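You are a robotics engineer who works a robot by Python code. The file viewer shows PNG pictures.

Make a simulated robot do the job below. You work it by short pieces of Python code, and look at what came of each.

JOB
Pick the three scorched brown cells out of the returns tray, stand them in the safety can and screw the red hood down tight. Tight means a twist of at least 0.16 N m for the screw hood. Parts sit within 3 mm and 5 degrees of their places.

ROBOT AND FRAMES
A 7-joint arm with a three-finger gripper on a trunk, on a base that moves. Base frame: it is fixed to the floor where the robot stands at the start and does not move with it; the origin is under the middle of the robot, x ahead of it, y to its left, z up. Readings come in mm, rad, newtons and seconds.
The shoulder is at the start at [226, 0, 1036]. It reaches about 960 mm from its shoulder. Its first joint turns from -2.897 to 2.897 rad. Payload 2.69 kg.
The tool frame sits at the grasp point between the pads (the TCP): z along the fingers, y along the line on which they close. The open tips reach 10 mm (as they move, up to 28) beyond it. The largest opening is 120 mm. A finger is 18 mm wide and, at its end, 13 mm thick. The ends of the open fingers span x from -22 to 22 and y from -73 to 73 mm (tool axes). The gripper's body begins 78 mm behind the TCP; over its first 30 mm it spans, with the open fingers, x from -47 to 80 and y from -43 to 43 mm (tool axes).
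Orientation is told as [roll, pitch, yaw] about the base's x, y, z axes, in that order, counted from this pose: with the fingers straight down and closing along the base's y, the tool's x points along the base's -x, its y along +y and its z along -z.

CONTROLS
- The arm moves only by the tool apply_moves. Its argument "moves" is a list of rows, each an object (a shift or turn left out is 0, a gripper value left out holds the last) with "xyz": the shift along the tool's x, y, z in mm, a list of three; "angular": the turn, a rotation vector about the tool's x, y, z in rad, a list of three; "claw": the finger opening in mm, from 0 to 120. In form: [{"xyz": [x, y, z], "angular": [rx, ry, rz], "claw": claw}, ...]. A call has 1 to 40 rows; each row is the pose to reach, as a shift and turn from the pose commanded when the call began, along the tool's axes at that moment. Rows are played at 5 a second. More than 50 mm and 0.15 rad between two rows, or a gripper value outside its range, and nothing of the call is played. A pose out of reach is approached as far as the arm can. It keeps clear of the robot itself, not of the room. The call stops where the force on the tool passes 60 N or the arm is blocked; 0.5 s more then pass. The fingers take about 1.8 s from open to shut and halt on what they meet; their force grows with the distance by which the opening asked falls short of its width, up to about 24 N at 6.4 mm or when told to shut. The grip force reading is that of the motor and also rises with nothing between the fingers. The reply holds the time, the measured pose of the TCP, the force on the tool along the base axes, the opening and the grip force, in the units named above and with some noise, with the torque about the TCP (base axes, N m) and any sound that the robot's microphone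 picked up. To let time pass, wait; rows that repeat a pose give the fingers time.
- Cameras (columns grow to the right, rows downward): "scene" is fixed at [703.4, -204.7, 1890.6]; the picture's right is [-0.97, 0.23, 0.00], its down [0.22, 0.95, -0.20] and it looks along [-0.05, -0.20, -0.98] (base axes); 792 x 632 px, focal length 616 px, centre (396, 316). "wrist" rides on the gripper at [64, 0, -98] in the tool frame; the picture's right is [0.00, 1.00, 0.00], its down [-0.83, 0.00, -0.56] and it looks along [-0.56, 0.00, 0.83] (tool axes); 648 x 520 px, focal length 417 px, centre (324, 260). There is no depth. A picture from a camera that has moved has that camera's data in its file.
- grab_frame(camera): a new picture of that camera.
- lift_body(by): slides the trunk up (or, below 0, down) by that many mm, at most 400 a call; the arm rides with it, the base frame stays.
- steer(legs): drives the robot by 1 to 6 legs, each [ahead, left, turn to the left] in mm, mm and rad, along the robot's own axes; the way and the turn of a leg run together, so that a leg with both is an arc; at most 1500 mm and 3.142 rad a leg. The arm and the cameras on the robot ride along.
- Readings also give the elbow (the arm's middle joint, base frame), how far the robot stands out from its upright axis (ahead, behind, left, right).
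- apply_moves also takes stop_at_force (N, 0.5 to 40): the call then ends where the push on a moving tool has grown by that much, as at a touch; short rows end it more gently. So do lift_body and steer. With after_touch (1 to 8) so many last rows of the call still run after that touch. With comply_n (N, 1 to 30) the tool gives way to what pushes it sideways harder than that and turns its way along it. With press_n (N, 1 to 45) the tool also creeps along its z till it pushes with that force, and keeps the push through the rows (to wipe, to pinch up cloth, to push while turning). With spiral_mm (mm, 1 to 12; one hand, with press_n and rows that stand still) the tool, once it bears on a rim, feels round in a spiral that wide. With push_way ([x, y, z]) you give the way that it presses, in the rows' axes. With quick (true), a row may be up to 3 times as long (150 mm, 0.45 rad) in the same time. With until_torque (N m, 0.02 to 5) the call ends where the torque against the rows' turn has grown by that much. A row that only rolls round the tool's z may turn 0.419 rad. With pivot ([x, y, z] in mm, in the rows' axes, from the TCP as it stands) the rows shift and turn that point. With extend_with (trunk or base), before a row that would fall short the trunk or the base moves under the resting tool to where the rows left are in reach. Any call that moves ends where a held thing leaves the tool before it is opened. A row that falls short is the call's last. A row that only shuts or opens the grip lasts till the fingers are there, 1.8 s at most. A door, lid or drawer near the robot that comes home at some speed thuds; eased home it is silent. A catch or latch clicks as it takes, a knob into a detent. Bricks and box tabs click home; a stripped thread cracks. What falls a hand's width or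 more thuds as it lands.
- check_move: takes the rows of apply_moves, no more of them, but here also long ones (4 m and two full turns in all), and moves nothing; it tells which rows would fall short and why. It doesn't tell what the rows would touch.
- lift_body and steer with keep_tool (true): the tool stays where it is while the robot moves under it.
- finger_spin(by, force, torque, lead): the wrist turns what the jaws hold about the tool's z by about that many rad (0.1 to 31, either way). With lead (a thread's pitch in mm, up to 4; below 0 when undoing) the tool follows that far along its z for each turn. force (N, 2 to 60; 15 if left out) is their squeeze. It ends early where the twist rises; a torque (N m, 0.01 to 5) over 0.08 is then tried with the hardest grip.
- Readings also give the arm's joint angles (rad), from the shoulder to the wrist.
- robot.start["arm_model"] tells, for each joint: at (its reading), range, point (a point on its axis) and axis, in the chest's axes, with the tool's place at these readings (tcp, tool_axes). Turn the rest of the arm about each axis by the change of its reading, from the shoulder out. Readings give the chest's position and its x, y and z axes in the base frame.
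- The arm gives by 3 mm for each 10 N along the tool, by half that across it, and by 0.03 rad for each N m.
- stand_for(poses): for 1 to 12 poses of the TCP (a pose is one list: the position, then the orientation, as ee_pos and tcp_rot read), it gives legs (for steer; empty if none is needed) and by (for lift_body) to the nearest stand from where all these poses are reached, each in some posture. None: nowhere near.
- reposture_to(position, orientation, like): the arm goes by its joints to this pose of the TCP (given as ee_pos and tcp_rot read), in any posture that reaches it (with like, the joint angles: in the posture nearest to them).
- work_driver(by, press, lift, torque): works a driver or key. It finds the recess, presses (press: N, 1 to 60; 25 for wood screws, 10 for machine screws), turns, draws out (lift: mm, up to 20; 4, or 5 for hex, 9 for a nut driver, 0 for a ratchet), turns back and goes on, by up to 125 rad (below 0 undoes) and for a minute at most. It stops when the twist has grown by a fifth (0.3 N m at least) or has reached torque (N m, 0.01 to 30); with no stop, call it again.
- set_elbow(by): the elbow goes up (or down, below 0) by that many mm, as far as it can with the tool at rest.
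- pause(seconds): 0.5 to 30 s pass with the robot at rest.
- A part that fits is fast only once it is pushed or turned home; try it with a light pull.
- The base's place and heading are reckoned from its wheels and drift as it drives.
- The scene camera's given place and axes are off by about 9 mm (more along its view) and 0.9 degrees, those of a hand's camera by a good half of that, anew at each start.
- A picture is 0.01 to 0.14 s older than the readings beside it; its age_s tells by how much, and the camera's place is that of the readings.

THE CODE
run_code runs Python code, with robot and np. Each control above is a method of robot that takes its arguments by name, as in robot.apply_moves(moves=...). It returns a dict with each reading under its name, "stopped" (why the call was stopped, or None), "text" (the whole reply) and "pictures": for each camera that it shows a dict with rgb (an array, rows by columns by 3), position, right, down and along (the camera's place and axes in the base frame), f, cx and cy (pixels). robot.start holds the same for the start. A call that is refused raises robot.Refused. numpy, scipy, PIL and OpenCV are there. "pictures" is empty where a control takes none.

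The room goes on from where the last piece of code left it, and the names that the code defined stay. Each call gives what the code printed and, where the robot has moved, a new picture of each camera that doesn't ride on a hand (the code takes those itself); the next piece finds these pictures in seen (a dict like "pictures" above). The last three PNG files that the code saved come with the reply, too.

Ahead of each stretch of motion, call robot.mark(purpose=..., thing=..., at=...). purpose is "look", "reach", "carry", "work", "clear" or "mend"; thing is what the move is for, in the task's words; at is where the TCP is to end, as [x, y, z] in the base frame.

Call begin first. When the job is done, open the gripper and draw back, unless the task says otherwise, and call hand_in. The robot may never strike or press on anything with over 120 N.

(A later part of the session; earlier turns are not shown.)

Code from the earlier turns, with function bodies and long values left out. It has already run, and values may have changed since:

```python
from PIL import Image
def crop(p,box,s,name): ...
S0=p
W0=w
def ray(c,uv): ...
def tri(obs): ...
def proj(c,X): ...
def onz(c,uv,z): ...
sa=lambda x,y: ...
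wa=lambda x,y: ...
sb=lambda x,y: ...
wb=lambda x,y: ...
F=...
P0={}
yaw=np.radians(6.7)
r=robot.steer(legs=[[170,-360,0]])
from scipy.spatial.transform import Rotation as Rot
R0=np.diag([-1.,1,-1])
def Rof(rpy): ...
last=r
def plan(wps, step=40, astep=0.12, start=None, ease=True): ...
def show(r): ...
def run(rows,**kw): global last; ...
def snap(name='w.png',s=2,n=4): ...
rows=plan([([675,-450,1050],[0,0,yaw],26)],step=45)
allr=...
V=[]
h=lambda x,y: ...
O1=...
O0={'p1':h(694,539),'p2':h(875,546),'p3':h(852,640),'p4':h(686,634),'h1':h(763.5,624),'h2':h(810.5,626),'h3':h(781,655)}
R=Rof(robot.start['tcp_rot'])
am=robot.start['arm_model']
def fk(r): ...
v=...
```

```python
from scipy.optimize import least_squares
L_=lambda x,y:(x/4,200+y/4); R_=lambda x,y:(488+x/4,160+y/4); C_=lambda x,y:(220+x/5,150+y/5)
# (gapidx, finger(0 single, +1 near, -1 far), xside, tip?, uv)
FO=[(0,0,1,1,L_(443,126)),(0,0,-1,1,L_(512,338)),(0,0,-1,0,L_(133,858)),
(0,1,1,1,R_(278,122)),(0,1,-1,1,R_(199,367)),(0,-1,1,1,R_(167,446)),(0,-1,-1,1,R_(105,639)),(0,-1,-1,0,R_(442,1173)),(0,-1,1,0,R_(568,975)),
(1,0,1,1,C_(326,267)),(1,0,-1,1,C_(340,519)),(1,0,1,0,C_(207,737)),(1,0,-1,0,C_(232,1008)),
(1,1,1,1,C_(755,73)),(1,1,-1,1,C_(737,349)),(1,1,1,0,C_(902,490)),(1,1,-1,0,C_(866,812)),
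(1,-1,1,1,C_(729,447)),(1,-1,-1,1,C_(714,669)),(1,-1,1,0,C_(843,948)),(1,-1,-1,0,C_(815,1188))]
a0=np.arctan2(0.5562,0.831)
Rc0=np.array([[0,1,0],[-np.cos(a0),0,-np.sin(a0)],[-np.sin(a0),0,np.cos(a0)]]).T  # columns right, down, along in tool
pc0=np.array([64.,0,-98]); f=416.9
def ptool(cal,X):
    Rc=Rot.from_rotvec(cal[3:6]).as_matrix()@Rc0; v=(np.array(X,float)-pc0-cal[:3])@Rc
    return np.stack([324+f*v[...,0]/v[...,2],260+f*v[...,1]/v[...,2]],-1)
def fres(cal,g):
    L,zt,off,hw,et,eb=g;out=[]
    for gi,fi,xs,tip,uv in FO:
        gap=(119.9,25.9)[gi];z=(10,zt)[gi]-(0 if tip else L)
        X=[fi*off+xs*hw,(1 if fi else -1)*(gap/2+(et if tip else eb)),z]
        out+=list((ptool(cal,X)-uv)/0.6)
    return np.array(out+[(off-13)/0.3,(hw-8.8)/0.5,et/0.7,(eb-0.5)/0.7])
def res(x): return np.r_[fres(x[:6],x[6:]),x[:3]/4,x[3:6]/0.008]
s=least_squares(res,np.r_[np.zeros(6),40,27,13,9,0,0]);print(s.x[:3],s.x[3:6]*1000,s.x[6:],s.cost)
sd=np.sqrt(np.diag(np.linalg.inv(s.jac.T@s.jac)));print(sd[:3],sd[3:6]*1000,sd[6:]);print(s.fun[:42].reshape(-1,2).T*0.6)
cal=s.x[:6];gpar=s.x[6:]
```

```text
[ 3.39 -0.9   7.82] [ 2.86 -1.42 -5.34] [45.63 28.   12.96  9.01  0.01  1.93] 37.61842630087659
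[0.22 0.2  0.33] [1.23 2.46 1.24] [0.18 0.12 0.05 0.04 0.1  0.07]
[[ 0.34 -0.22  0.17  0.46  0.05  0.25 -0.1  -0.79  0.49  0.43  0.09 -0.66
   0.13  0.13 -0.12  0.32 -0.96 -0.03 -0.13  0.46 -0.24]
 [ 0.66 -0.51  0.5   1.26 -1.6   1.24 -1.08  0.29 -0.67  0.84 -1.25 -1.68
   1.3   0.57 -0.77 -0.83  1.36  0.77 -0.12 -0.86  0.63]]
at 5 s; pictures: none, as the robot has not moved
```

```python
def toolpose(v):
    Rw=np.stack([v['right'],v['down'],v['along']],1); U,_,Vt=np.linalg.svd(Rw); Rw=U@Vt
    R=Rw@Rc0.T; return np.array(v['position'])-R@pc0,R
def ccam(v,c=None,d=None):
    c=cal if c is None else c
    p,R=toolpose(v)
    if d is not None: p=p+d[:3]; R=Rot.from_rotvec(d[3:6]).as_matrix()@R
    Rc=R@Rot.from_rotvec(c[3:6]).as_matrix()@Rc0
    return dict(position=p+R@(pc0+c[:3]),right=Rc[:,0],down=Rc[:,1],along=Rc[:,2],f=f,cx=324.,cy=260.,rgb=v['rgb'])
OBS={'S':{k:F[k][0] for k in F},'W':{k:F[k][1] for k in F},0:O0,1:O1}
OBS['S']['s4']=sa(275,727); OBS['S']['p4']=sb(212,250)
P0['s4']=np.array([780,-247,900.]);P0['p4']=np.array([820,-750,855.])
def ba(verbose=True,sp=0.3,sr=0.0007):
    global cal,gpar,PT,Sc,DV,Wc
    cnt={}
    for o in OBS.values():
        for k in o: cnt[k]=cnt.get(k,0)+1
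    names=[k for k in cnt if cnt[k]>1]; vs=[k for k in OBS if isinstance(k,int)]
    def unpack(x):
        c=x[:6];g=x[6:12];ds=x[12:18];dw=x[18:24];dv={k:x[24+6*i:30+6*i] for i,k in enumerate(vs)};o=24+6*len(vs)
        P={k:x[o+3*i:o+3*i+3] for i,k in enumerate(names)}
        Q=Rot.from_rotvec(ds[3:]).as_matrix()
        cams={'S':dict(S0,position=S0['position']+ds[:3],right=Q@S0['right'],down=Q@S0['down'],along=Q@S0['along']),'W':ccam(W0,c,dw)}
        for k in vs: cams[k]=ccam(V[k],c,dv[k])
        return c,g,ds,dw,dv,P,cams
    groups=[[k for k in names if k[0] in 'gABC' ],[k for k in names if k[0]=='s'],[k for k in names if k[0]=='p'],[k for k in names if k[0]=='h']]
    def res(x):
        c,g,ds,dw,dv,P,cams=unpack(x)
        out=[fres(c,g)*0.6,c[:3]/5,c[3:]/0.008,ds[:3]/9,ds[3:]/0.015,dw/np.array([6,6,.7,.0015,.0015,.006])]
        for k in vs: out+=[dv[k][:3]/sp,dv[k][3:]/sr]
        for ck,o in OBS.items():
            ks=[k for k in o if k in P]
            out.append(((proj(cams[ck],np.array([P[k] for k in ks]))-np.array([o[k] for k in ks]))/0.4).ravel())
        for gr in groups:
            z=np.array([P[k][2] for k in gr]);out.append((z-z.mean())/0.15)
        return np.concatenate(out)
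    x0=np.r_[cal,gpar,np.zeros(12+6*len(vs)),np.concatenate([P0[k] for k in names])]
    s=least_squares(res,x0,x_scale='jac',loss='soft_l1',f_scale=2)
    cal,gpar,ds,dw,DV,PT,cams=unpack(s.x);Sc=cams['S'];Wc=cams['W']
    sd=np.sqrt(np.diag(np.linalg.inv(s.jac.T@s.jac)))
    print('cost',s.cost,'cal',cal[:3],cal[3:]*1000,'sd',sd[:3],sd[3:6]*1000,'g',gpar);print('ds',ds[:3],ds[3:]*1000,'dw',dw[:3],dw[3:]*1000)
    for k in vs: print(' dv',k,DV[k][:3],DV[k][3:]*1000)
    for ck,o in OBS.items(): print(' rms',ck,np.sqrt(np.mean([(proj(cams[ck],PT[k])-o[k])**2 for k in o if k in PT])).round(2),end=';')
    print()
    o=24+6*len(vs)
    if verbose:
        for i,k in enumerate(names): print(k,PT[k],sd[o+3*i:o+3*i+3])
    P0.update(PT)
ba()
for a,b in(('g11','g13'),('g21','B'),('g30','g33'),('s1','s3')): d=PT[b]-PT[a];print(np.degrees(np.arctan2(d[1],d[0])),np.linalg.norm(d))
```

```text
cost 31.770090112898558 cal [ 3.52 -0.42  7.8 ] [ 4.31 -1.97 -1.04] sd [0.26 0.29 0.39] [1.78 2.19 1.78] g [45.64 28.02 13.    9.    0.03  1.97]
ds [-3.41  1.94  6.58] [14.2   9.54 -5.78] dw [ 0.73  2.11 -0.4 ] [-0.31  0.99  0.54]
 dv 0 [ 0.3  -0.08  0.16] [-0.04 -0.6  -0.28]
 dv 1 [-0.3   0.07 -0.09] [ 0.19  0.38 -0.22]
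 rms S 0.25; rms W 0.16; rms 0 0.16; rms 1 0.12;
A [ 714.39 -334.4   920.82] [0.84 0.75 1.12]
B [ 754.47 -291.5   920.84] [1.01 0.94 1.12]
C [ 682.87 -260.95  920.83] [0.92 1.05 1.12]
g11 [ 692.27 -337.48  920.87] [0.76 0.73 1.12]
g13 [ 736.95 -331.91  920.91] [0.92 0.77 1.12]
g21 [ 687.88 -299.3   920.87] [0.77 0.87 1.12]
g22 [ 710.18 -296.71  920.88] [0.84 0.88 1.12]
g23 [ 732.37 -294.01  920.89] [0.92 0.9  1.12]
g30 [ 661.09 -264.12  920.88] [0.86 1.01 1.12]
g32 [ 705.65 -258.84  920.87] [0.96 1.04 1.12]
g33 [ 727.97 -255.91  920.9 ] [0.92 1.05 1.12]
s1 [ 649.43 -353.84  895.72] [0.67 0.66 1.2 ]
s2 [ 637.59 -255.77  895.73] [0.85 1.02 1.21]
s3 [ 782.82 -338.27  895.74] [1.19 0.89 1.2 ]
h1 [ 766.   -697.77  892.6 ] [0.95 0.83 0.83]
h2 [ 766.99 -673.04  892.61] [0.94 0.81 0.83]
h3 [ 788.05 -686.34  892.59] [1.   0.85 0.83]
p1 [ 737.5  -733.37  856.33] [0.94 0.91 0.82]
p2 [ 741.25 -635.49  856.38] [0.8  0.78 0.81]
p3 [ 809.02 -638.26  856.4 ] [0.94 0.87 0.81]
knob [ 847.82 -149.47  940.17] [1.6  1.5  1.44]
s4 [ 771.67 -239.63  895.76] [1.12 1.14 1.2 ]
p4 [ 805.44 -735.71  856.37] [1.1  0.98 0.82]
7.11376996211721 45.032493736619166
6.677934951679717 67.03866819486872
6.993314616116408 67.3772685969854
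6.660093880575871 134.29256359090655
at 5 s; pictures: none, as the robot has not moved
```

```python
def cur():
    p,R=toolpose(V[-1]); return p,Rot.from_matrix(R@R0).as_euler('xyz')
def pc():
    p,e=cur(); print('pose',p,e*1000)
for v in V:
    p,R=toolpose(v);print(p,Rot.from_matrix(R@R0).as_euler('xyz')*1000)
yaw=np.radians(6.75)
robot.mark(purpose='reach',thing='first scorched brown cell',at=[714.4,-334.4,934])
run(plan([([706,-360,1003],[0,0,yaw],None,40),([713,-339,983],None,None,40),([714.4,-334.4,966],None,None,40)],start=cur()))
snap();pc()
```

```text
[ 544.94 -757.98 1134.36] [-0.6   0.57  7.52]
[ 677.13 -452.37 1051.23] [ -3.26   2.72 117.17]
{'stopped': None, 'time_s': 6.8, 'ee_pos': [714.1, -332.2, 967.0], 'tcp_rot': [0.002, 0.0, 0.115], 'contact_force': [0.4, 0.2, 0.2], 'wrist_torque': [0.02, 0.01, -0.01], 'finger_gap': 25.9, 'grasp_force': 0.0, 'joint angles': [-1.292, 1.827, 1.147, 2.313, -2.049, -1.695, -1.216], 'elbow': [525.5, -32.4, 1142.8], 'chest position': [302.2, -354.3, 1036.7], 'robot x, y, heading': [174.9, -354.1, 0.002]}
  >> joints allow a turn about the tool's z of: [4.363, -0.873]
view 2 [ 649.8 -340.6 1063.6] [0. 0. 0.]
pose [ 713.19 -332.98  965.5 ] [  0.2    1.55 119.34]
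at 7 s; pictures: scene, w.png
```

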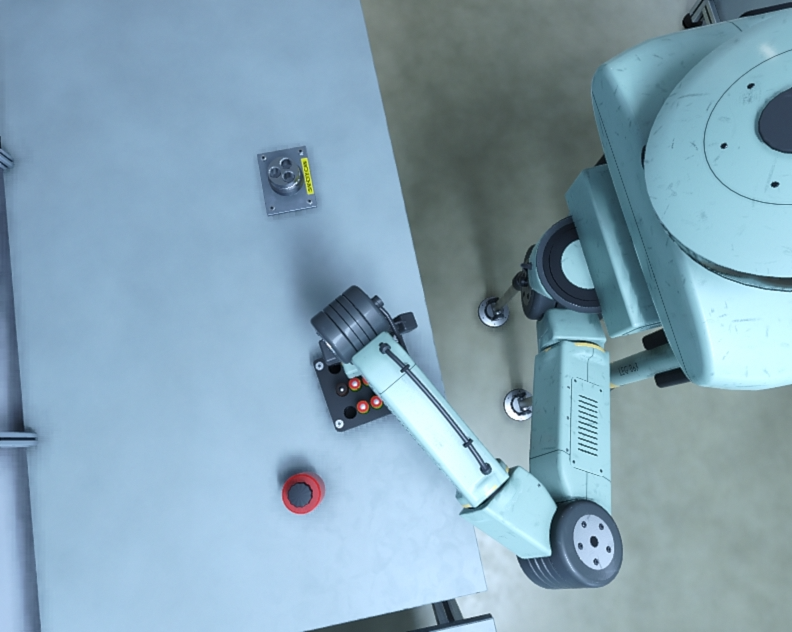

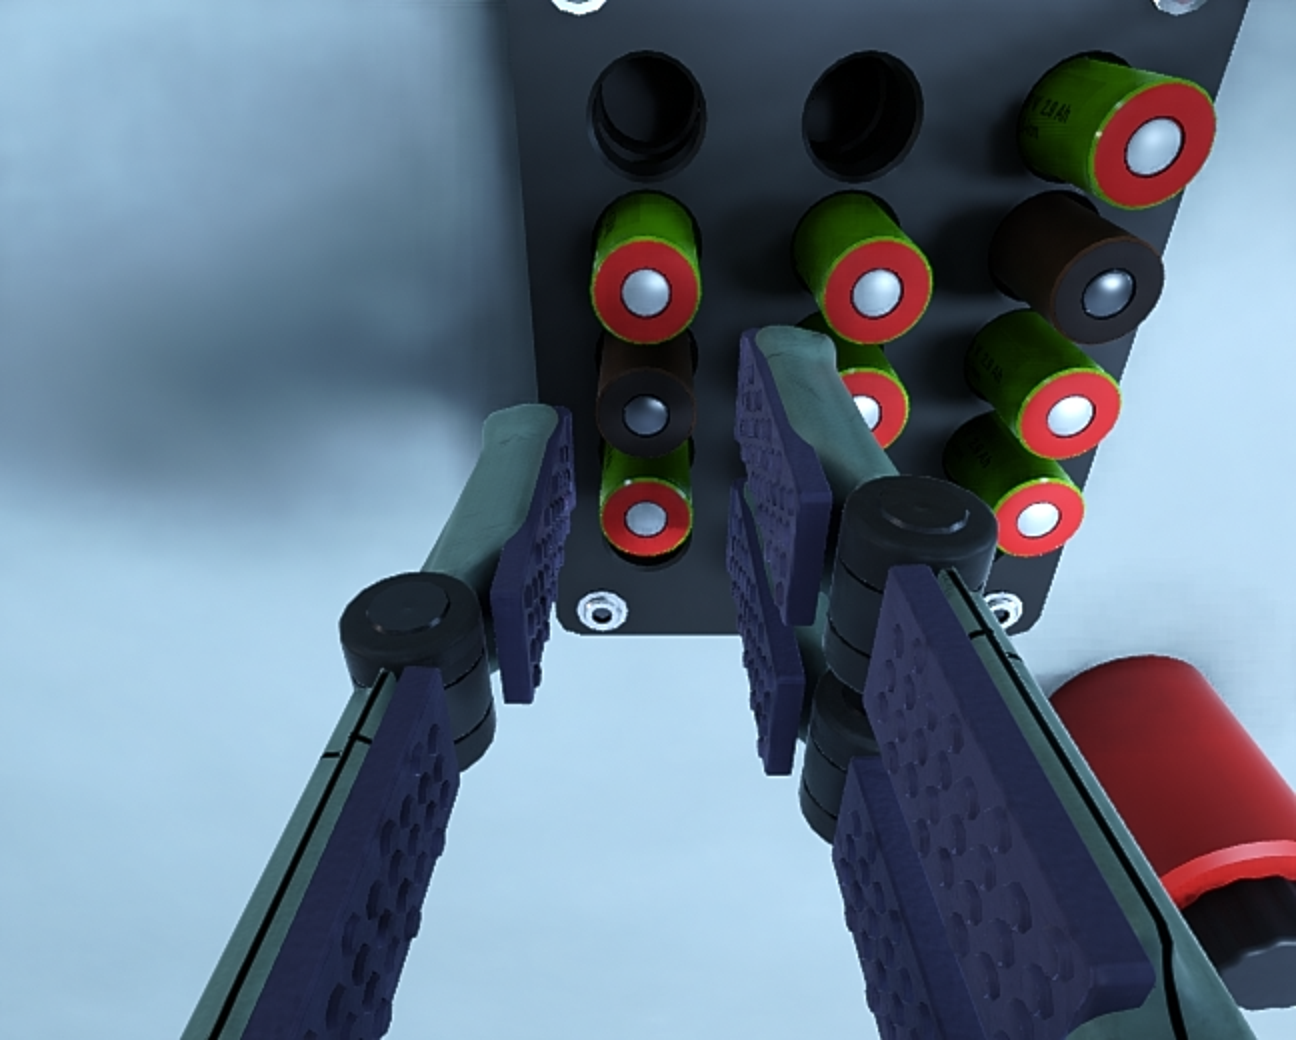

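```python
OBS[2]={'g11':h(646,293),'A':h(646,415),'g13':h(646,519.5),'g21':h(877,293),'g30':h(1154,146),'C':h(1108.5,292.5),'g32':h(1069.5,414.5),'g33':h(1037,519),'s3':h(601.5,611)}
ba()
p,R=toolpose(V[2]);print('A in tool',R.T@(PT['A']-p-DV[2][:3]))
c2=ccam(V[2],cal,DV[2])
print('dia',np.linalg.norm(onz(c2,h(590.5,291),PT['A'][2]-1)-onz(c2,h(701.5,291),PT['A'][2]-1)))
print('hole',np.linalg.norm(onz(c2,h(588,115),PT['s1'][2]-1)-onz(c2,h(707,115),PT['s1'][2]-1)))
print(fk(last))
crop(V[2],(270,80,400,300),6,'a.png')
```

```text
cost 36.634356354251736 cal [ 3.4  -0.44  7.66] [ 4.48 -0.65 -1.55] sd [0.25 0.24 0.37] [1.56 1.89 1.51] g [45.69 28.02 12.99  9.    0.04  1.96]
ds [-1.99  3.25  7.15] [13.45 11.53 -5.21] dw [-0.09  2.01 -0.32] [-0.78  0.66  1.44]
 dv 0 [ 0.31 -0.11  0.16] [-0.09 -0.62 -0.31]
 dv 1 [-0.6   0.13 -0.28] [0.13 0.58 0.07]
 dv 2 [ 0.16 -0.03  0.16] [ 0.11 -0.04 -0.2 ]
 rms S 0.27; rms W 0.16; rms 0 0.16; rms 1 0.15; rms 2 0.12;
A [ 714.2  -334.14  920.01] [0.5  0.33 0.68]
B [ 754.15 -291.02  920.  ] [0.65 0.5  0.69]
C [ 682.56 -260.79  919.97] [0.45 0.5  0.69]
g11 [ 691.96 -336.95  920.  ] [0.45 0.31 0.68]
g13 [ 736.76 -331.5   920.07] [0.56 0.34 0.68]
g21 [ 687.35 -298.85  920.03] [0.45 0.39 0.69]
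g22 [ 709.8  -296.25  920.04] [0.54 0.45 0.69]
g23 [ 732.03 -293.54  920.05] [0.59 0.46 0.69]
g30 [ 660.28 -263.62  920.06] [0.42 0.49 0.69]
g32 [ 704.84 -258.33  920.04] [0.5  0.51 0.69]
g33 [ 727.4  -255.53  920.05] [0.56 0.51 0.69]
s1 [ 648.93 -353.57  894.88] [0.47 0.39 0.8 ]
s2 [ 636.95 -255.36  894.88] [0.67 0.61 0.81]
s3 [ 782.34 -337.52  894.88] [0.8  0.4  0.81]
h1 [ 765.79 -697.75  892.19] [0.85 0.73 0.75]
h2 [ 766.76 -672.99  892.2 ] [0.83 0.71 0.75]
h3 [ 787.84 -686.28  892.18] [0.88 0.75 0.75]
p1 [ 737.22 -733.4   855.98] [0.85 0.81 0.75]
p2 [ 740.87 -635.51  856.02] [0.69 0.67 0.74]
p3 [ 808.64 -638.19  856.04] [0.8  0.74 0.74]
knob [ 847.46 -148.63  939.15] [1.21 0.93 1.11]
s4 [ 771.27 -239.12  894.91] [0.74 0.67 0.81]
p4 [ 805.16 -735.68  856.02] [0.99 0.87 0.75]
A in tool [-0.78 -1.23 45.65]
dia 18.545826635362072
hole 21.022114755019043
(array([ 714.55, -333.29,  966.39]), array([  1.4 ,   2.19, 114.18]))
at 7 s; pictures: a.png
```

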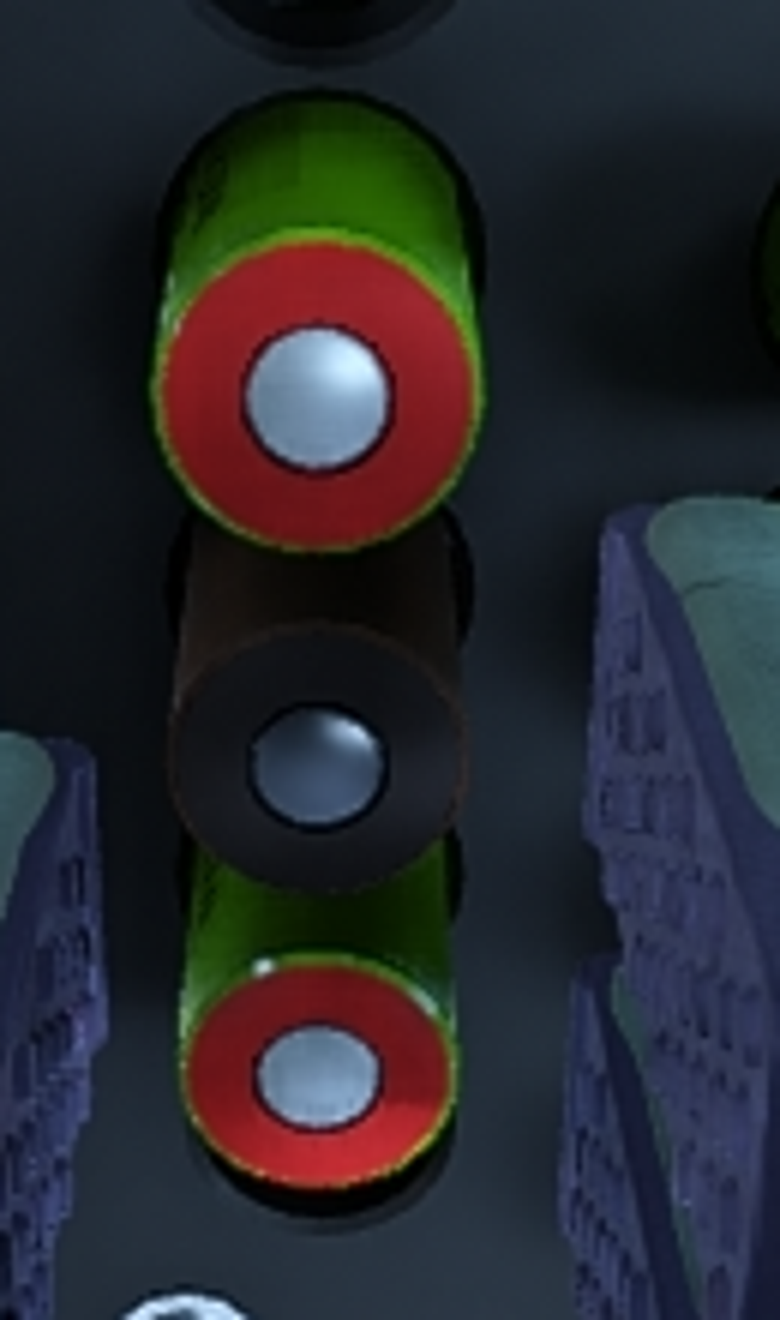

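```python
robot.mark(purpose='reach',thing='first scorched brown cell',at=[714.2,-334.1,928])
run(plan([([714.1,-334.1,950],[0,0,yaw],None,20),([714.1,-334.1,928],None,None,12)],start=cur()),stop_at_force=6)
snap(None);pc();crop(V[-1],(220,120,440,400),4,'a.png')
p,R=toolpose(V[-1]);e=R.T@(PT['A']-p);print('A in tool',e)
if not last['stopped'] and np.hypot(e[0],e[1])<1.2:
    run([{'claw':12.5}])
    snap(None);pc();crop(V[-1],(220,120,440,400),4,'b.png')
```

```text
{'stopped': None, 'time_s': 8.8, 'ee_pos': [713.6, -334.0, 929.1], 'tcp_rot': [0.002, -0.002, 0.115], 'contact_force': [-0.2, -0.2, 0.3], 'wrist_torque': [0.01, 0.01, 0.02], 'finger_gap': 25.9, 'grasp_force': 0.0, 'joint angles': [-1.292, 1.782, 1.232, 2.361, -1.96, -1.651, -1.234], 'elbow': [527.8, -28.1, 1120.1], 'chest position': [302.1, -354.4, 1036.7], 'robot x, y, heading': [174.9, -354.1, 0.004]}
  >> joints allow a turn about the tool's z of: [4.363, -1.222]
view 3 [ 649.2 -340.7 1027.3] [0. 0. 0.]
pose [ 712.69 -332.89  929.28] [  1.39   0.37 120.24]
A in tool [-1.36 -1.43  9.27]
at 9 s; pictures: scene, a.png
```

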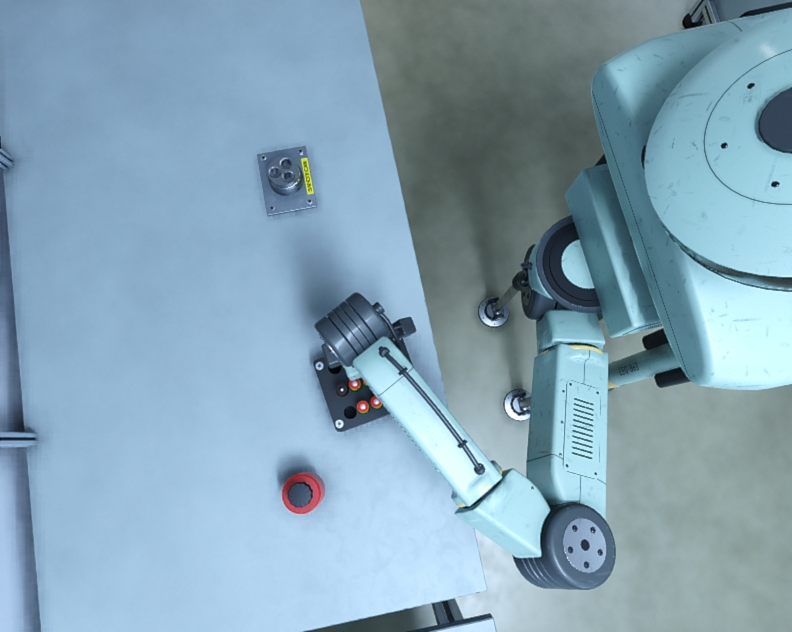

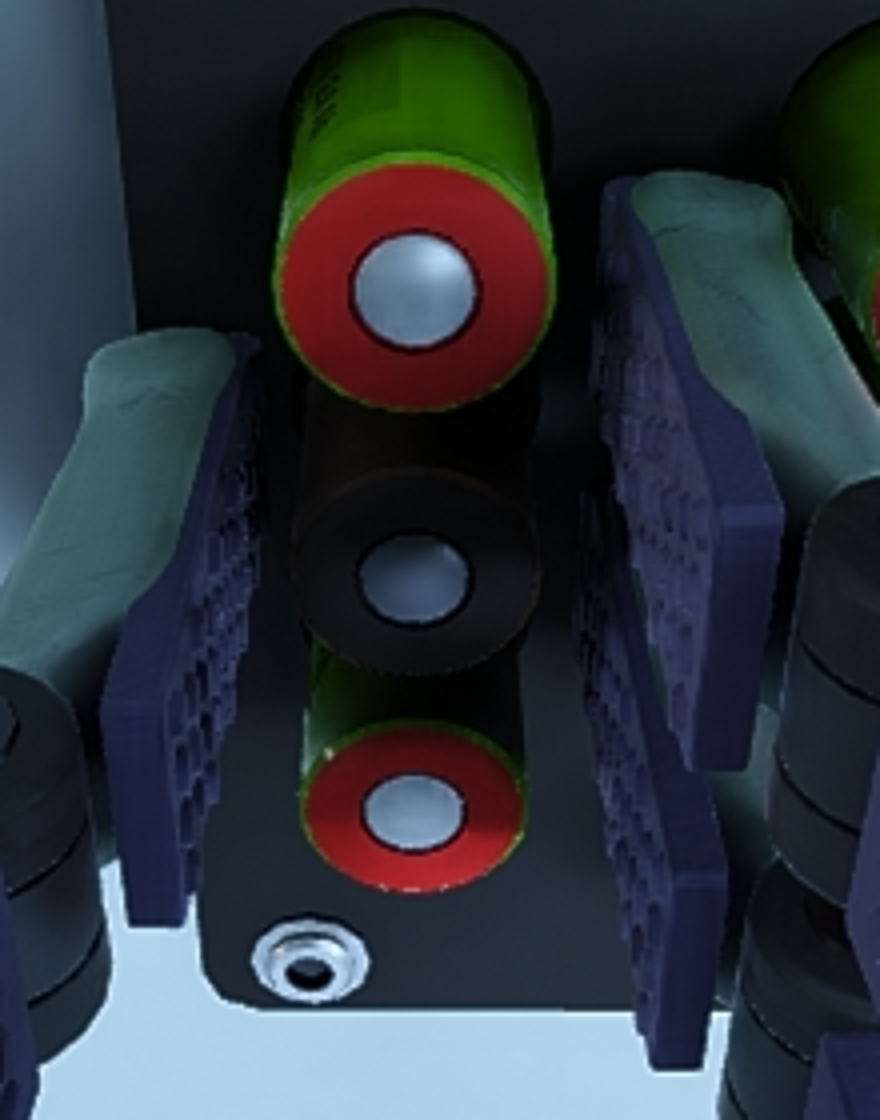

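```python
q4=lambda x,y:(220+x/4,120+y/4)
OBS[3]={'A':q4(414.5,578),'g11':q4(415,290),'g13':q4(414,812),'s3':q4(311,960)}
ba(False)
print(PT['A'],PT['B'],PT['C'])
p,R=toolpose(V[3]);print('A in tool',R.T@(PT['A']-p-DV[3][:3])); print(fk(last))
```

```text
cost 39.78675461803104 cal [ 3.35 -0.54  7.61] [ 3.92 -0.03 -2.07] sd [0.24 0.23 0.36] [1.48 1.8  1.47] g [45.72 28.03 12.99  9.    0.05  1.95]
ds [-1.53  3.21  7.56] [13.85 12.26 -4.96] dw [-0.41  1.92 -0.21] [-0.95  0.42  1.64]
 dv 0 [ 0.31 -0.12  0.15] [-0.11 -0.61 -0.32]
 dv 1 [-0.72  0.19 -0.3 ] [0.2  0.62 0.11]
 dv 2 [-0.05  0.21  0.09] [ 0.22  0.02 -0.1 ]
 dv 3 [ 0.27 -0.3   0.07] [-0.07 -0.03 -0.11]
 rms S 0.28; rms W 0.17; rms 0 0.16; rms 1 0.16; rms 2 0.11; rms 3 0.17;
[ 714.05 -333.92  919.88] [ 753.96 -290.72  919.85] [ 682.31 -260.47  919.82]
A in tool [-1.01 -0.86  9.46]
(array([ 715.08, -333.48,  930.24]), array([  0.46,   0.06, 117.5 ]))
at 9 s; pictures: none, as the robot has not moved
```

```python
run([{'xyz':[-1.0,-0.9,1.2],'claw':12.5}]*3)
snap(None);pc();crop(V[-1],(220,120,440,400),4,'a.png')
```

```text
{'stopped': None, 'time_s': 10.0, 'ee_pos': [716.0, -334.6, 929.1], 'tcp_rot': [0.002, -0.002, 0.115], 'contact_force': [-0.6, 0.9, -1.1], 'wrist_torque': [-0.04, -0.02, -0.02], 'finger_gap': 17.6, 'grasp_force': 14.1, 'joint angles': [-1.288, 1.782, 1.237, 2.36, -1.955, -1.649, -1.234], 'elbow': [529.0, -26.4, 1120.4], 'chest position': [302.1, -354.3, 1036.7], 'robot x, y, heading': [174.9, -354.1, 0.004]}
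  >> mean force: [0.05, -0.21, 0.62]
  >> joints allow a turn about the tool's z of: [4.363, -1.222]
view 4 [ 650.9 -341.1 1026.6] [0. 0. 0.]
pose [ 714.37 -333.3   928.56] [  2.69   0.56 118.15]
at 10 s; pictures: scene, a.png
```

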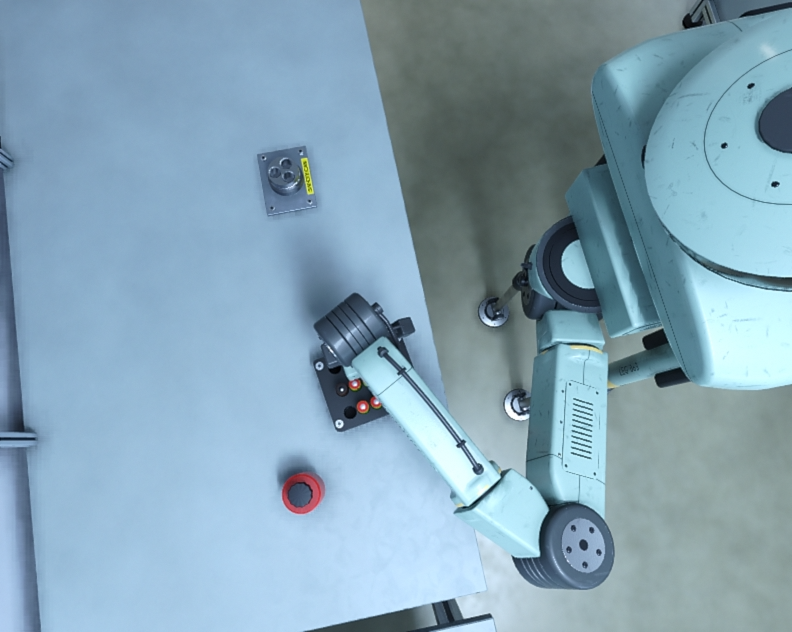

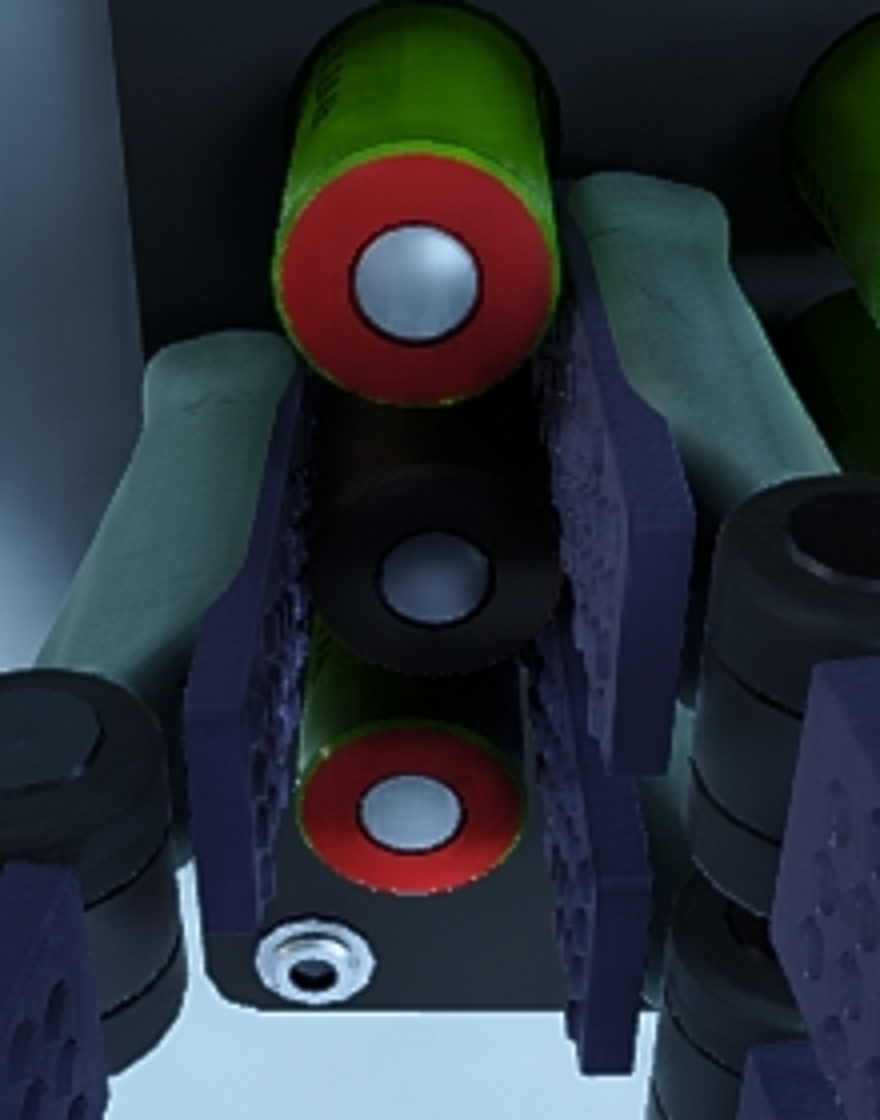

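```python
robot.mark(purpose='carry',thing='first scorched brown cell to the safety can',at=[765.8,-697.7,930])
run([{'xyz':[0,0,-z]} for z in (5,15,30,48,68,86)])
snap();pc()
```

```text
{'stopped': None, 'time_s': 11.6, 'ee_pos': [714.2, -333.8, 1014.7], 'tcp_rot': [0.002, -0.002, 0.115], 'contact_force': [-0.8, 0.2, -0.4], 'wrist_torque': [0.05, 0.0, 0.01], 'finger_gap': 17.6, 'grasp_force': 14.3, 'joint angles': [-1.278, 1.876, 1.044, 2.234, -2.145, -1.766, -1.208], 'elbow': [526.7, -38.2, 1159.0], 'chest position': [302.1, -354.4, 1036.4], 'robot x, y, heading': [174.9, -354.1, 0.004]}
  >> joints allow a turn about the tool's z of: [4.363, -0.524]
view 5 [ 649.9 -341.8 1112.3] [0. 0. 0.]
pose [ 713.29 -333.98 1014.22] [  1.2    1.33 120.86]
at 12 s; pictures: scene, w.png
```

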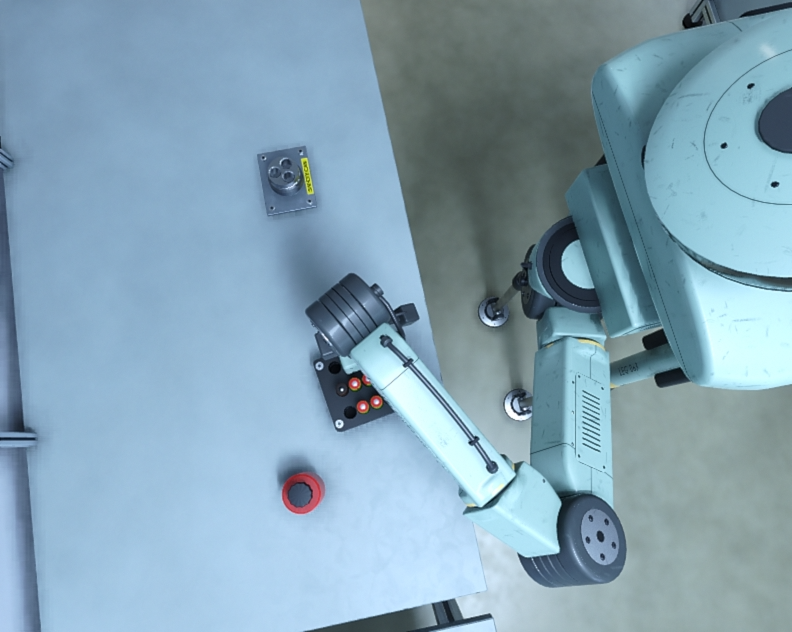

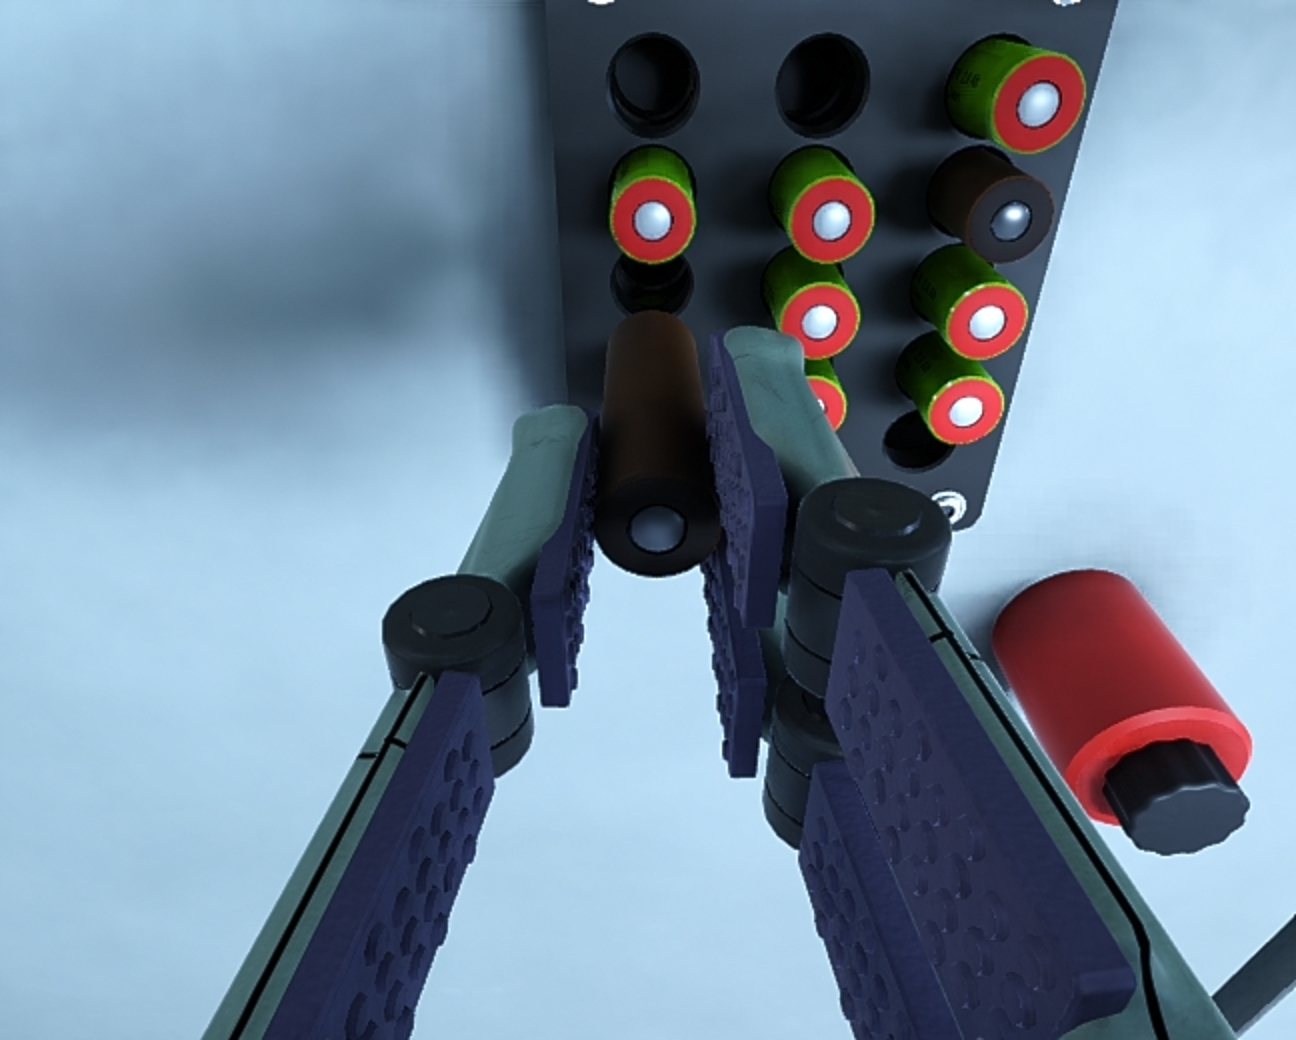

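```python
def smooth(pts,rpy,claw=None,vmax=46,acc=16,start=None,vend=10):
    # flowing path through pts (rounded corners are given by the caller), eased at both ends
    p0,e0=cur() if start is None else start
    Rs=Rof(e0);rv=Rot.from_matrix(Rs.T@Rof(rpy)).as_rotvec()
    P=np.array([p0]+list(pts),float);d=np.r_[0,np.cumsum(np.linalg.norm(np.diff(P,axis=0),axis=1))]
    n=1
    while True:
        v=np.array([min(vmax,acc*(i+1),vend+acc*(n-1-i)) for i in range(n)],float)
        if v.sum()>=d[-1]: break
        n+=1
    s=np.cumsum(v)*d[-1]/v.sum();rows=[]
    for si in s:
        q=np.array([np.interp(si,d,P[:,j]) for j in range(3)])
        row={'xyz':[float(x) for x in Rs.T@(q-p0)],'angular':[float(x) for x in rv*si/d[-1]]}
        if claw is not None: row['claw']=float(claw)
        rows.append(row)
    return rows
run(smooth([[760,-660,1008],[765.8,-697.7,996]],[0,0,yaw]))
snap();pc()
```

```text
{'stopped': None, 'time_s': 14.3, 'ee_pos': [765.3, -698.3, 996.3], 'tcp_rot': [0.003, -0.007, 0.115], 'contact_force': [0.0, 0.9, -1.1], 'wrist_torque': [-0.03, 0.0, -0.01], 'finger_gap': 17.6, 'grasp_force': 13.8, 'joint angles': [-0.133, 1.962, 1.419, 1.66, -1.97, -1.682, -1.691], 'elbow': [732.2, -345.1, 1179.2], 'chest position': [301.6, -354.0, 1036.7], 'robot x, y, heading': [174.9, -354.1, 0.004]}
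  >> joints allow a turn about the tool's z of: [4.712, -1.396]
view 6 [ 701.6 -707.5 1094. ] [0. 0. 0.]
pose [ 765.46 -699.31  996.25] [  3.72  -3.88 121.93]
at 14 s; pictures: scene, w.png
```

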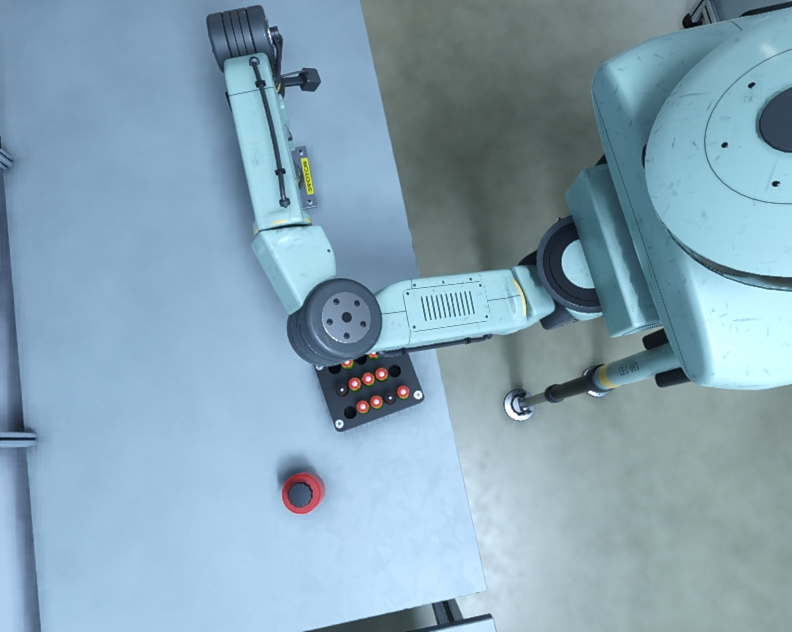

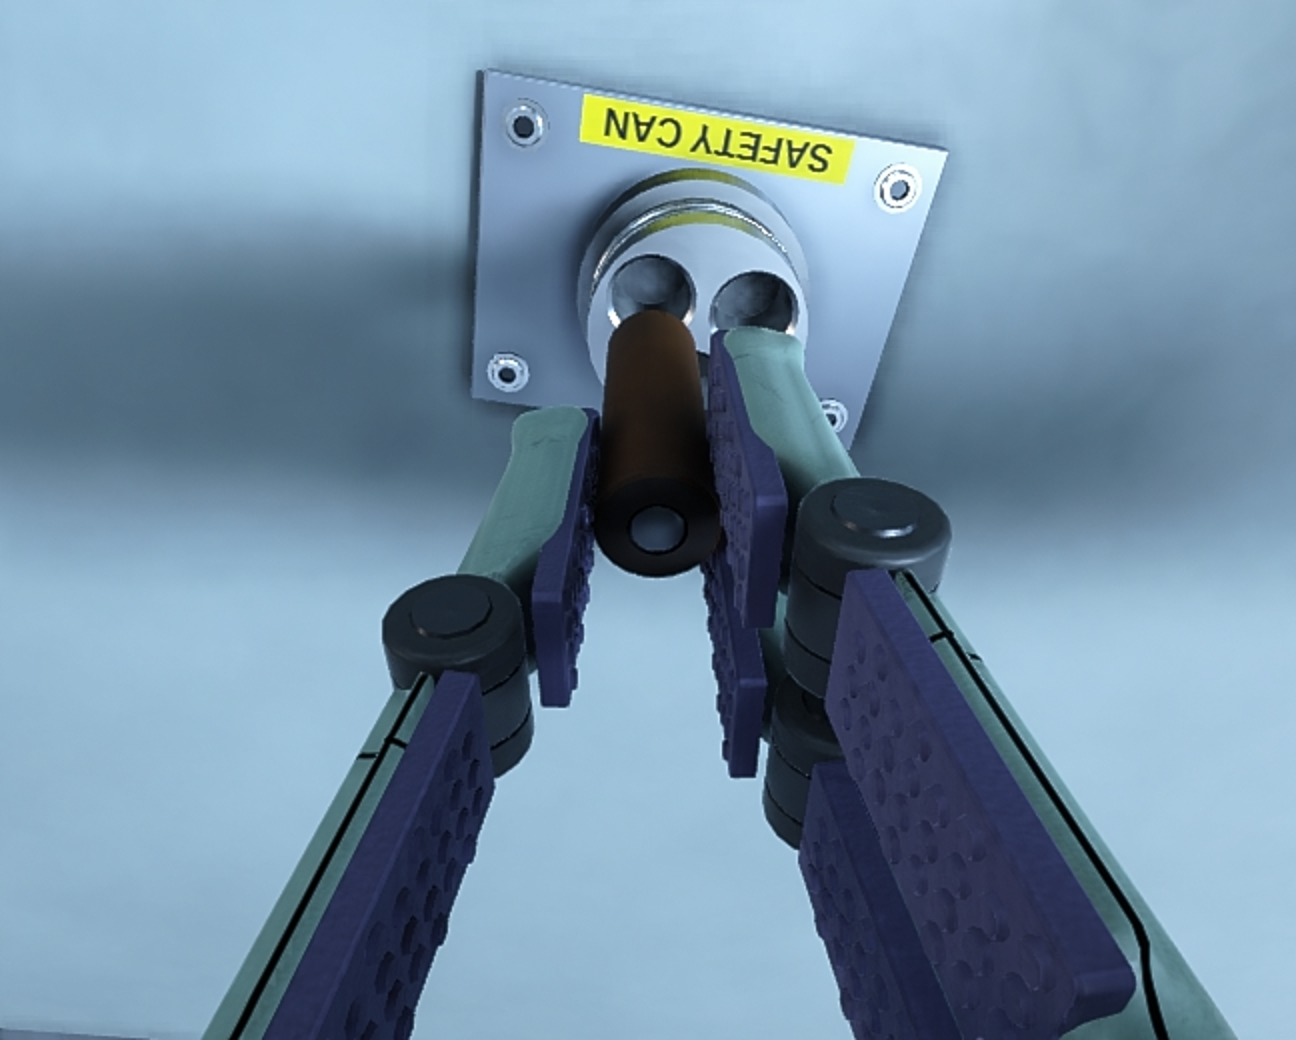

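```python
OBS[5]={'g21':h(831.5,219.5),'g22':h(820,321.5),'g30':h(1038.5,104),'C':h(1011,219),'g32':h(987,322),'g33':h(966,411),'knob':h(1186,818)}
OBS[6]={'p1':h(524,124),'p2':h(898,188),'p4':h(507.5,373)}
ba()
from PIL import ImageDraw
th=np.linspace(0,2*np.pi,73)
def circ(c,r): return np.array(c)+np.stack([r*np.cos(th),r*np.sin(th),0*th],1)
def overlay(v,box,s,curves,name,gain=1.0):
    a=v['rgb'] if gain==1 else (255*(v['rgb']/255.)**(1/gain)).astype(np.uint8)
    im=Image.fromarray(a).crop(box); im=im.resize((im.width*s,im.height*s),Image.BICUBIC); d=ImageDraw.Draw(im)
    for uv,col in curves:
        for u,w in (np.array(uv)-box[:2])*s: d.ellipse([u-1.2,w-1.2,u+1.2,w+1.2],fill=col)
    im.save(name)
c6=ccam(V[6],cal,DV[6]); CC=(PT['h1']+PT['h2']+PT['h3'])/3; print(CC,np.mean([PT[k] for k in('p1','p2','p3','p4')],0))
cv=lambda c:[(proj(c,circ(PT[k],10.5)),'red') for k in('h1','h2','h3')]+[(proj(c,circ(CC,26.5)),'lime')]
overlay(V[6],(280,75,420,300),6,cv(c6)+[(ptool(cal,circ([0,0.5,9.3],9.2)),'cyan'),(ptool(cal,circ([0,0.5,74],9.2)),'cyan')],'a.png',1.3)
overlay(V[0],(350,260,430,345),12,cv(ccam(V[0],cal,DV[0])),'b.png')
```

```text
cost 47.61424247473662 cal [ 3.41 -0.13  7.59] [ 6.02 -0.31  0.44] sd [0.24 0.2  0.35] [1.32 1.56 1.14] g [45.71 28.03 12.99  9.    0.05  1.99]
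ds [-2.34  5.32 10.1 ] [12.22 10.77 -6.72] dw [-1.3   3.35 -0.02] [-1.4   0.5   1.11]
 dv 0 [ 0.17 -0.37  0.09] [-0.48 -0.38 -0.48]
 dv 1 [-0.95  0.15 -0.1 ] [0.2  0.54 0.17]
 dv 2 [0.07 0.21 0.05] [ 0.25 -0.05 -0.16]
 dv 3 [ 0.29 -0.36  0.  ] [-0.08  0.02 -0.11]
 dv 5 [-0.08 -0.08 -0.02] [-0.01 -0.02  0.08]
 dv 6 [ 0.09  0.41 -0.04] [ 0.31 -0.05 -0.11]
 rms S 0.28; rms W 0.16; rms 0 0.13; rms 1 0.16; rms 2 0.17; rms 3 0.2; rms 5 0.18; rms 6 0.14;
A [ 714.5  -333.9   919.16] [0.4  0.23 0.58]
B [ 754.59 -290.66  919.12] [0.54 0.42 0.59]
C [ 682.7  -260.16  919.1 ] [0.35 0.37 0.59]
g11 [ 692.   -336.63  919.12] [0.35 0.23 0.58]
g13 [ 737.18 -331.26  919.22] [0.46 0.24 0.58]
g21 [ 687.47 -298.42  919.16] [0.35 0.29 0.59]
g22 [ 710.04 -295.73  919.15] [0.4  0.32 0.59]
g23 [ 732.39 -293.14  919.17] [0.49 0.38 0.59]
g30 [ 660.38 -262.88  919.18] [0.33 0.37 0.59]
g32 [ 705.26 -257.6   919.15] [0.4  0.38 0.59]
g33 [ 727.87 -254.88  919.16] [0.44 0.39 0.59]
s1 [ 648.89 -353.22  893.87] [0.39 0.33 0.69]
s2 [ 637.02 -254.68  893.87] [0.61 0.53 0.69]
s3 [ 782.93 -337.31  893.87] [0.68 0.29 0.68]
h1 [ 765.7  -698.95  891.8 ] [0.68 0.54 0.69]
h2 [ 766.7  -674.13  891.8 ] [0.67 0.52 0.69]
h3 [ 787.81 -687.49  891.79] [0.71 0.55 0.69]
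p1 [ 737.04 -734.91  855.4 ] [0.5  0.47 0.62]
p2 [ 740.6  -636.59  855.43] [0.46 0.44 0.6 ]
p3 [ 808.71 -639.39  855.44] [0.61 0.52 0.62]
knob [ 848.67 -147.87  937.51] [0.93 0.8  0.78]
s4 [ 771.88 -238.63  893.9 ] [0.62 0.57 0.69]
p4 [ 805.64 -737.21  855.43] [0.59 0.52 0.62]
[ 773.4  -686.86  891.79] [ 773.   -687.03  855.43]
at 14 s; pictures: a.png, b.png
```

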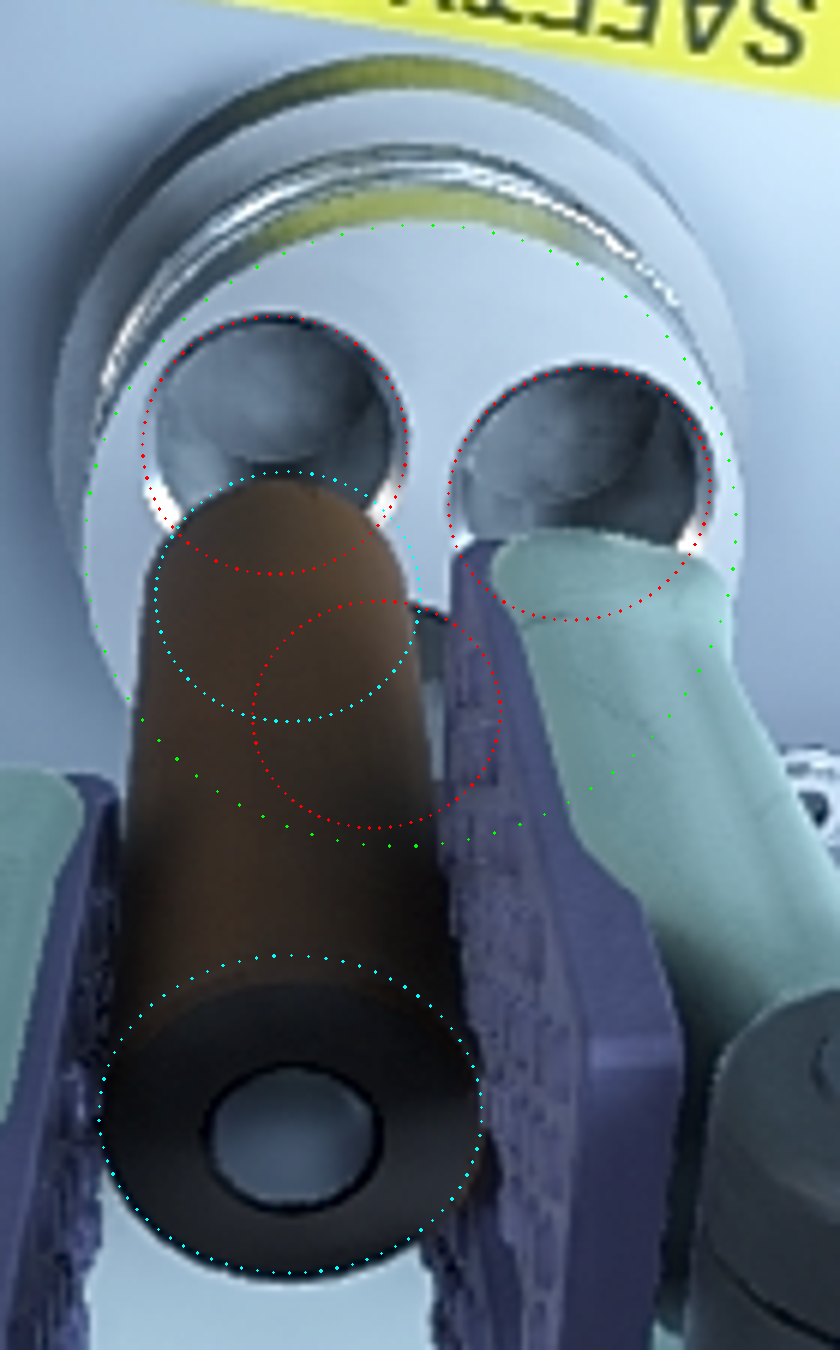

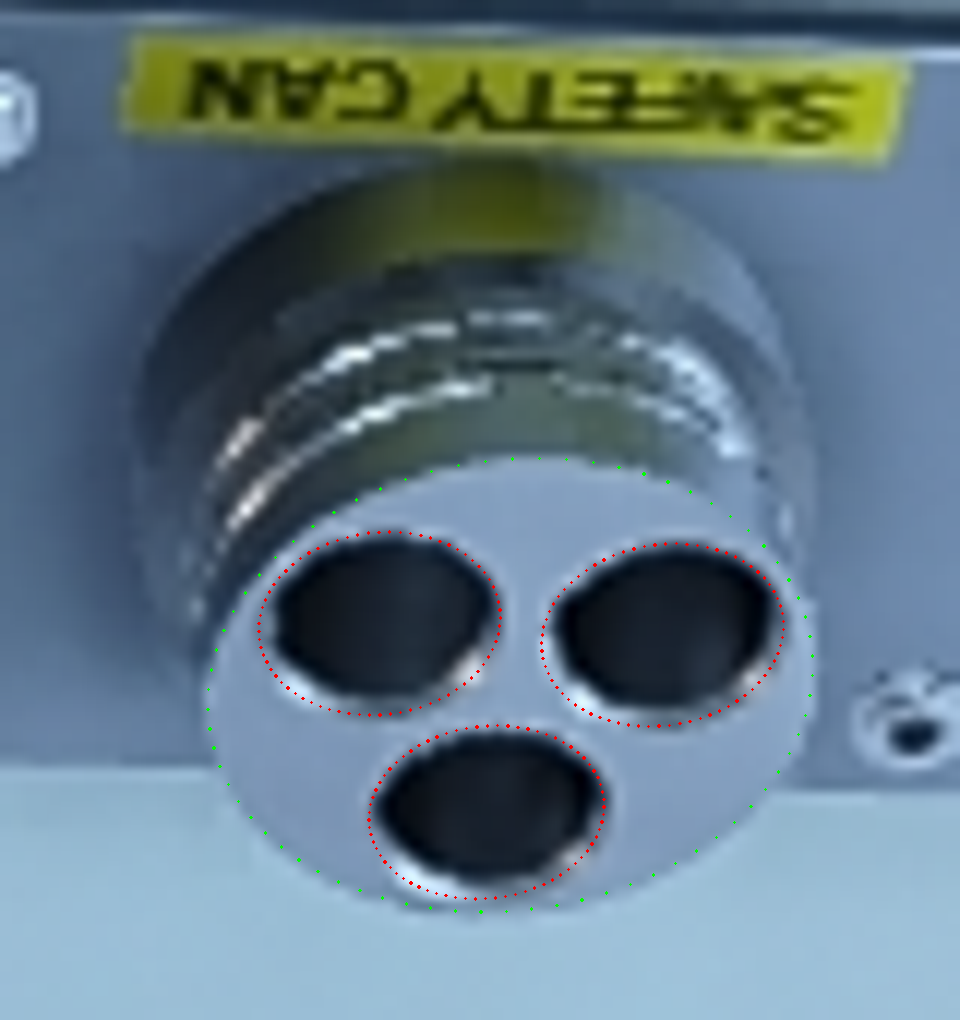

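```python
foot=np.array([-0.4,-0.4,74.]); rp=[0.010,0,yaw]
H={k:PT[k]+np.array([-0.1,0.15,0]) for k in('h1','h2','h3')}
tgt=H['h1']+[0,0,5]-Rof(rp)@foot; print(tgt)
run(smooth([tgt],rp,acc=12,vend=6))
snap(None);pc()
def footchk(k,name='a.png'):
    v=V[-1];p,R=toolpose(v);print('foot-hole',p+R@foot-H[k])
    c=ccam(v)
    overlay(v,(270,85,420,300),6,cv(c)+[(ptool(cal,circ(foot,9.2)),'cyan')],name,1.3)
footchk('h1')
```

```text
[ 765.24 -699.18  970.8 ]
{'stopped': None, 'time_s': 15.3, 'ee_pos': [766.1, -698.4, 969.1], 'tcp_rot': [0.008, 0.0, 0.108], 'contact_force': [-0.2, 0.1, -0.5], 'wrist_torque': [-0.01, -0.01, -0.04], 'finger_gap': 17.6, 'grasp_force': 13.5, 'joint angles': [-0.133, 1.92, 1.445, 1.689, -1.936, -1.655, -1.695], 'elbow': [740.7, -343.1, 1166.9], 'chest position': [301.6, -354.0, 1036.7], 'robot x, y, heading': [174.9, -354.1, 0.004]}
  >> joints allow a turn about the tool's z of: [4.712, -1.396]
view 7 [ 702.  -707.3 1067. ] [0. 0. 0.]
pose [ 765.3  -699.29  968.87] [  8.31   2.04 113.17]
foot-hole [-0.08 -0.25  3.07]
at 15 s; pictures: scene, a.png
```

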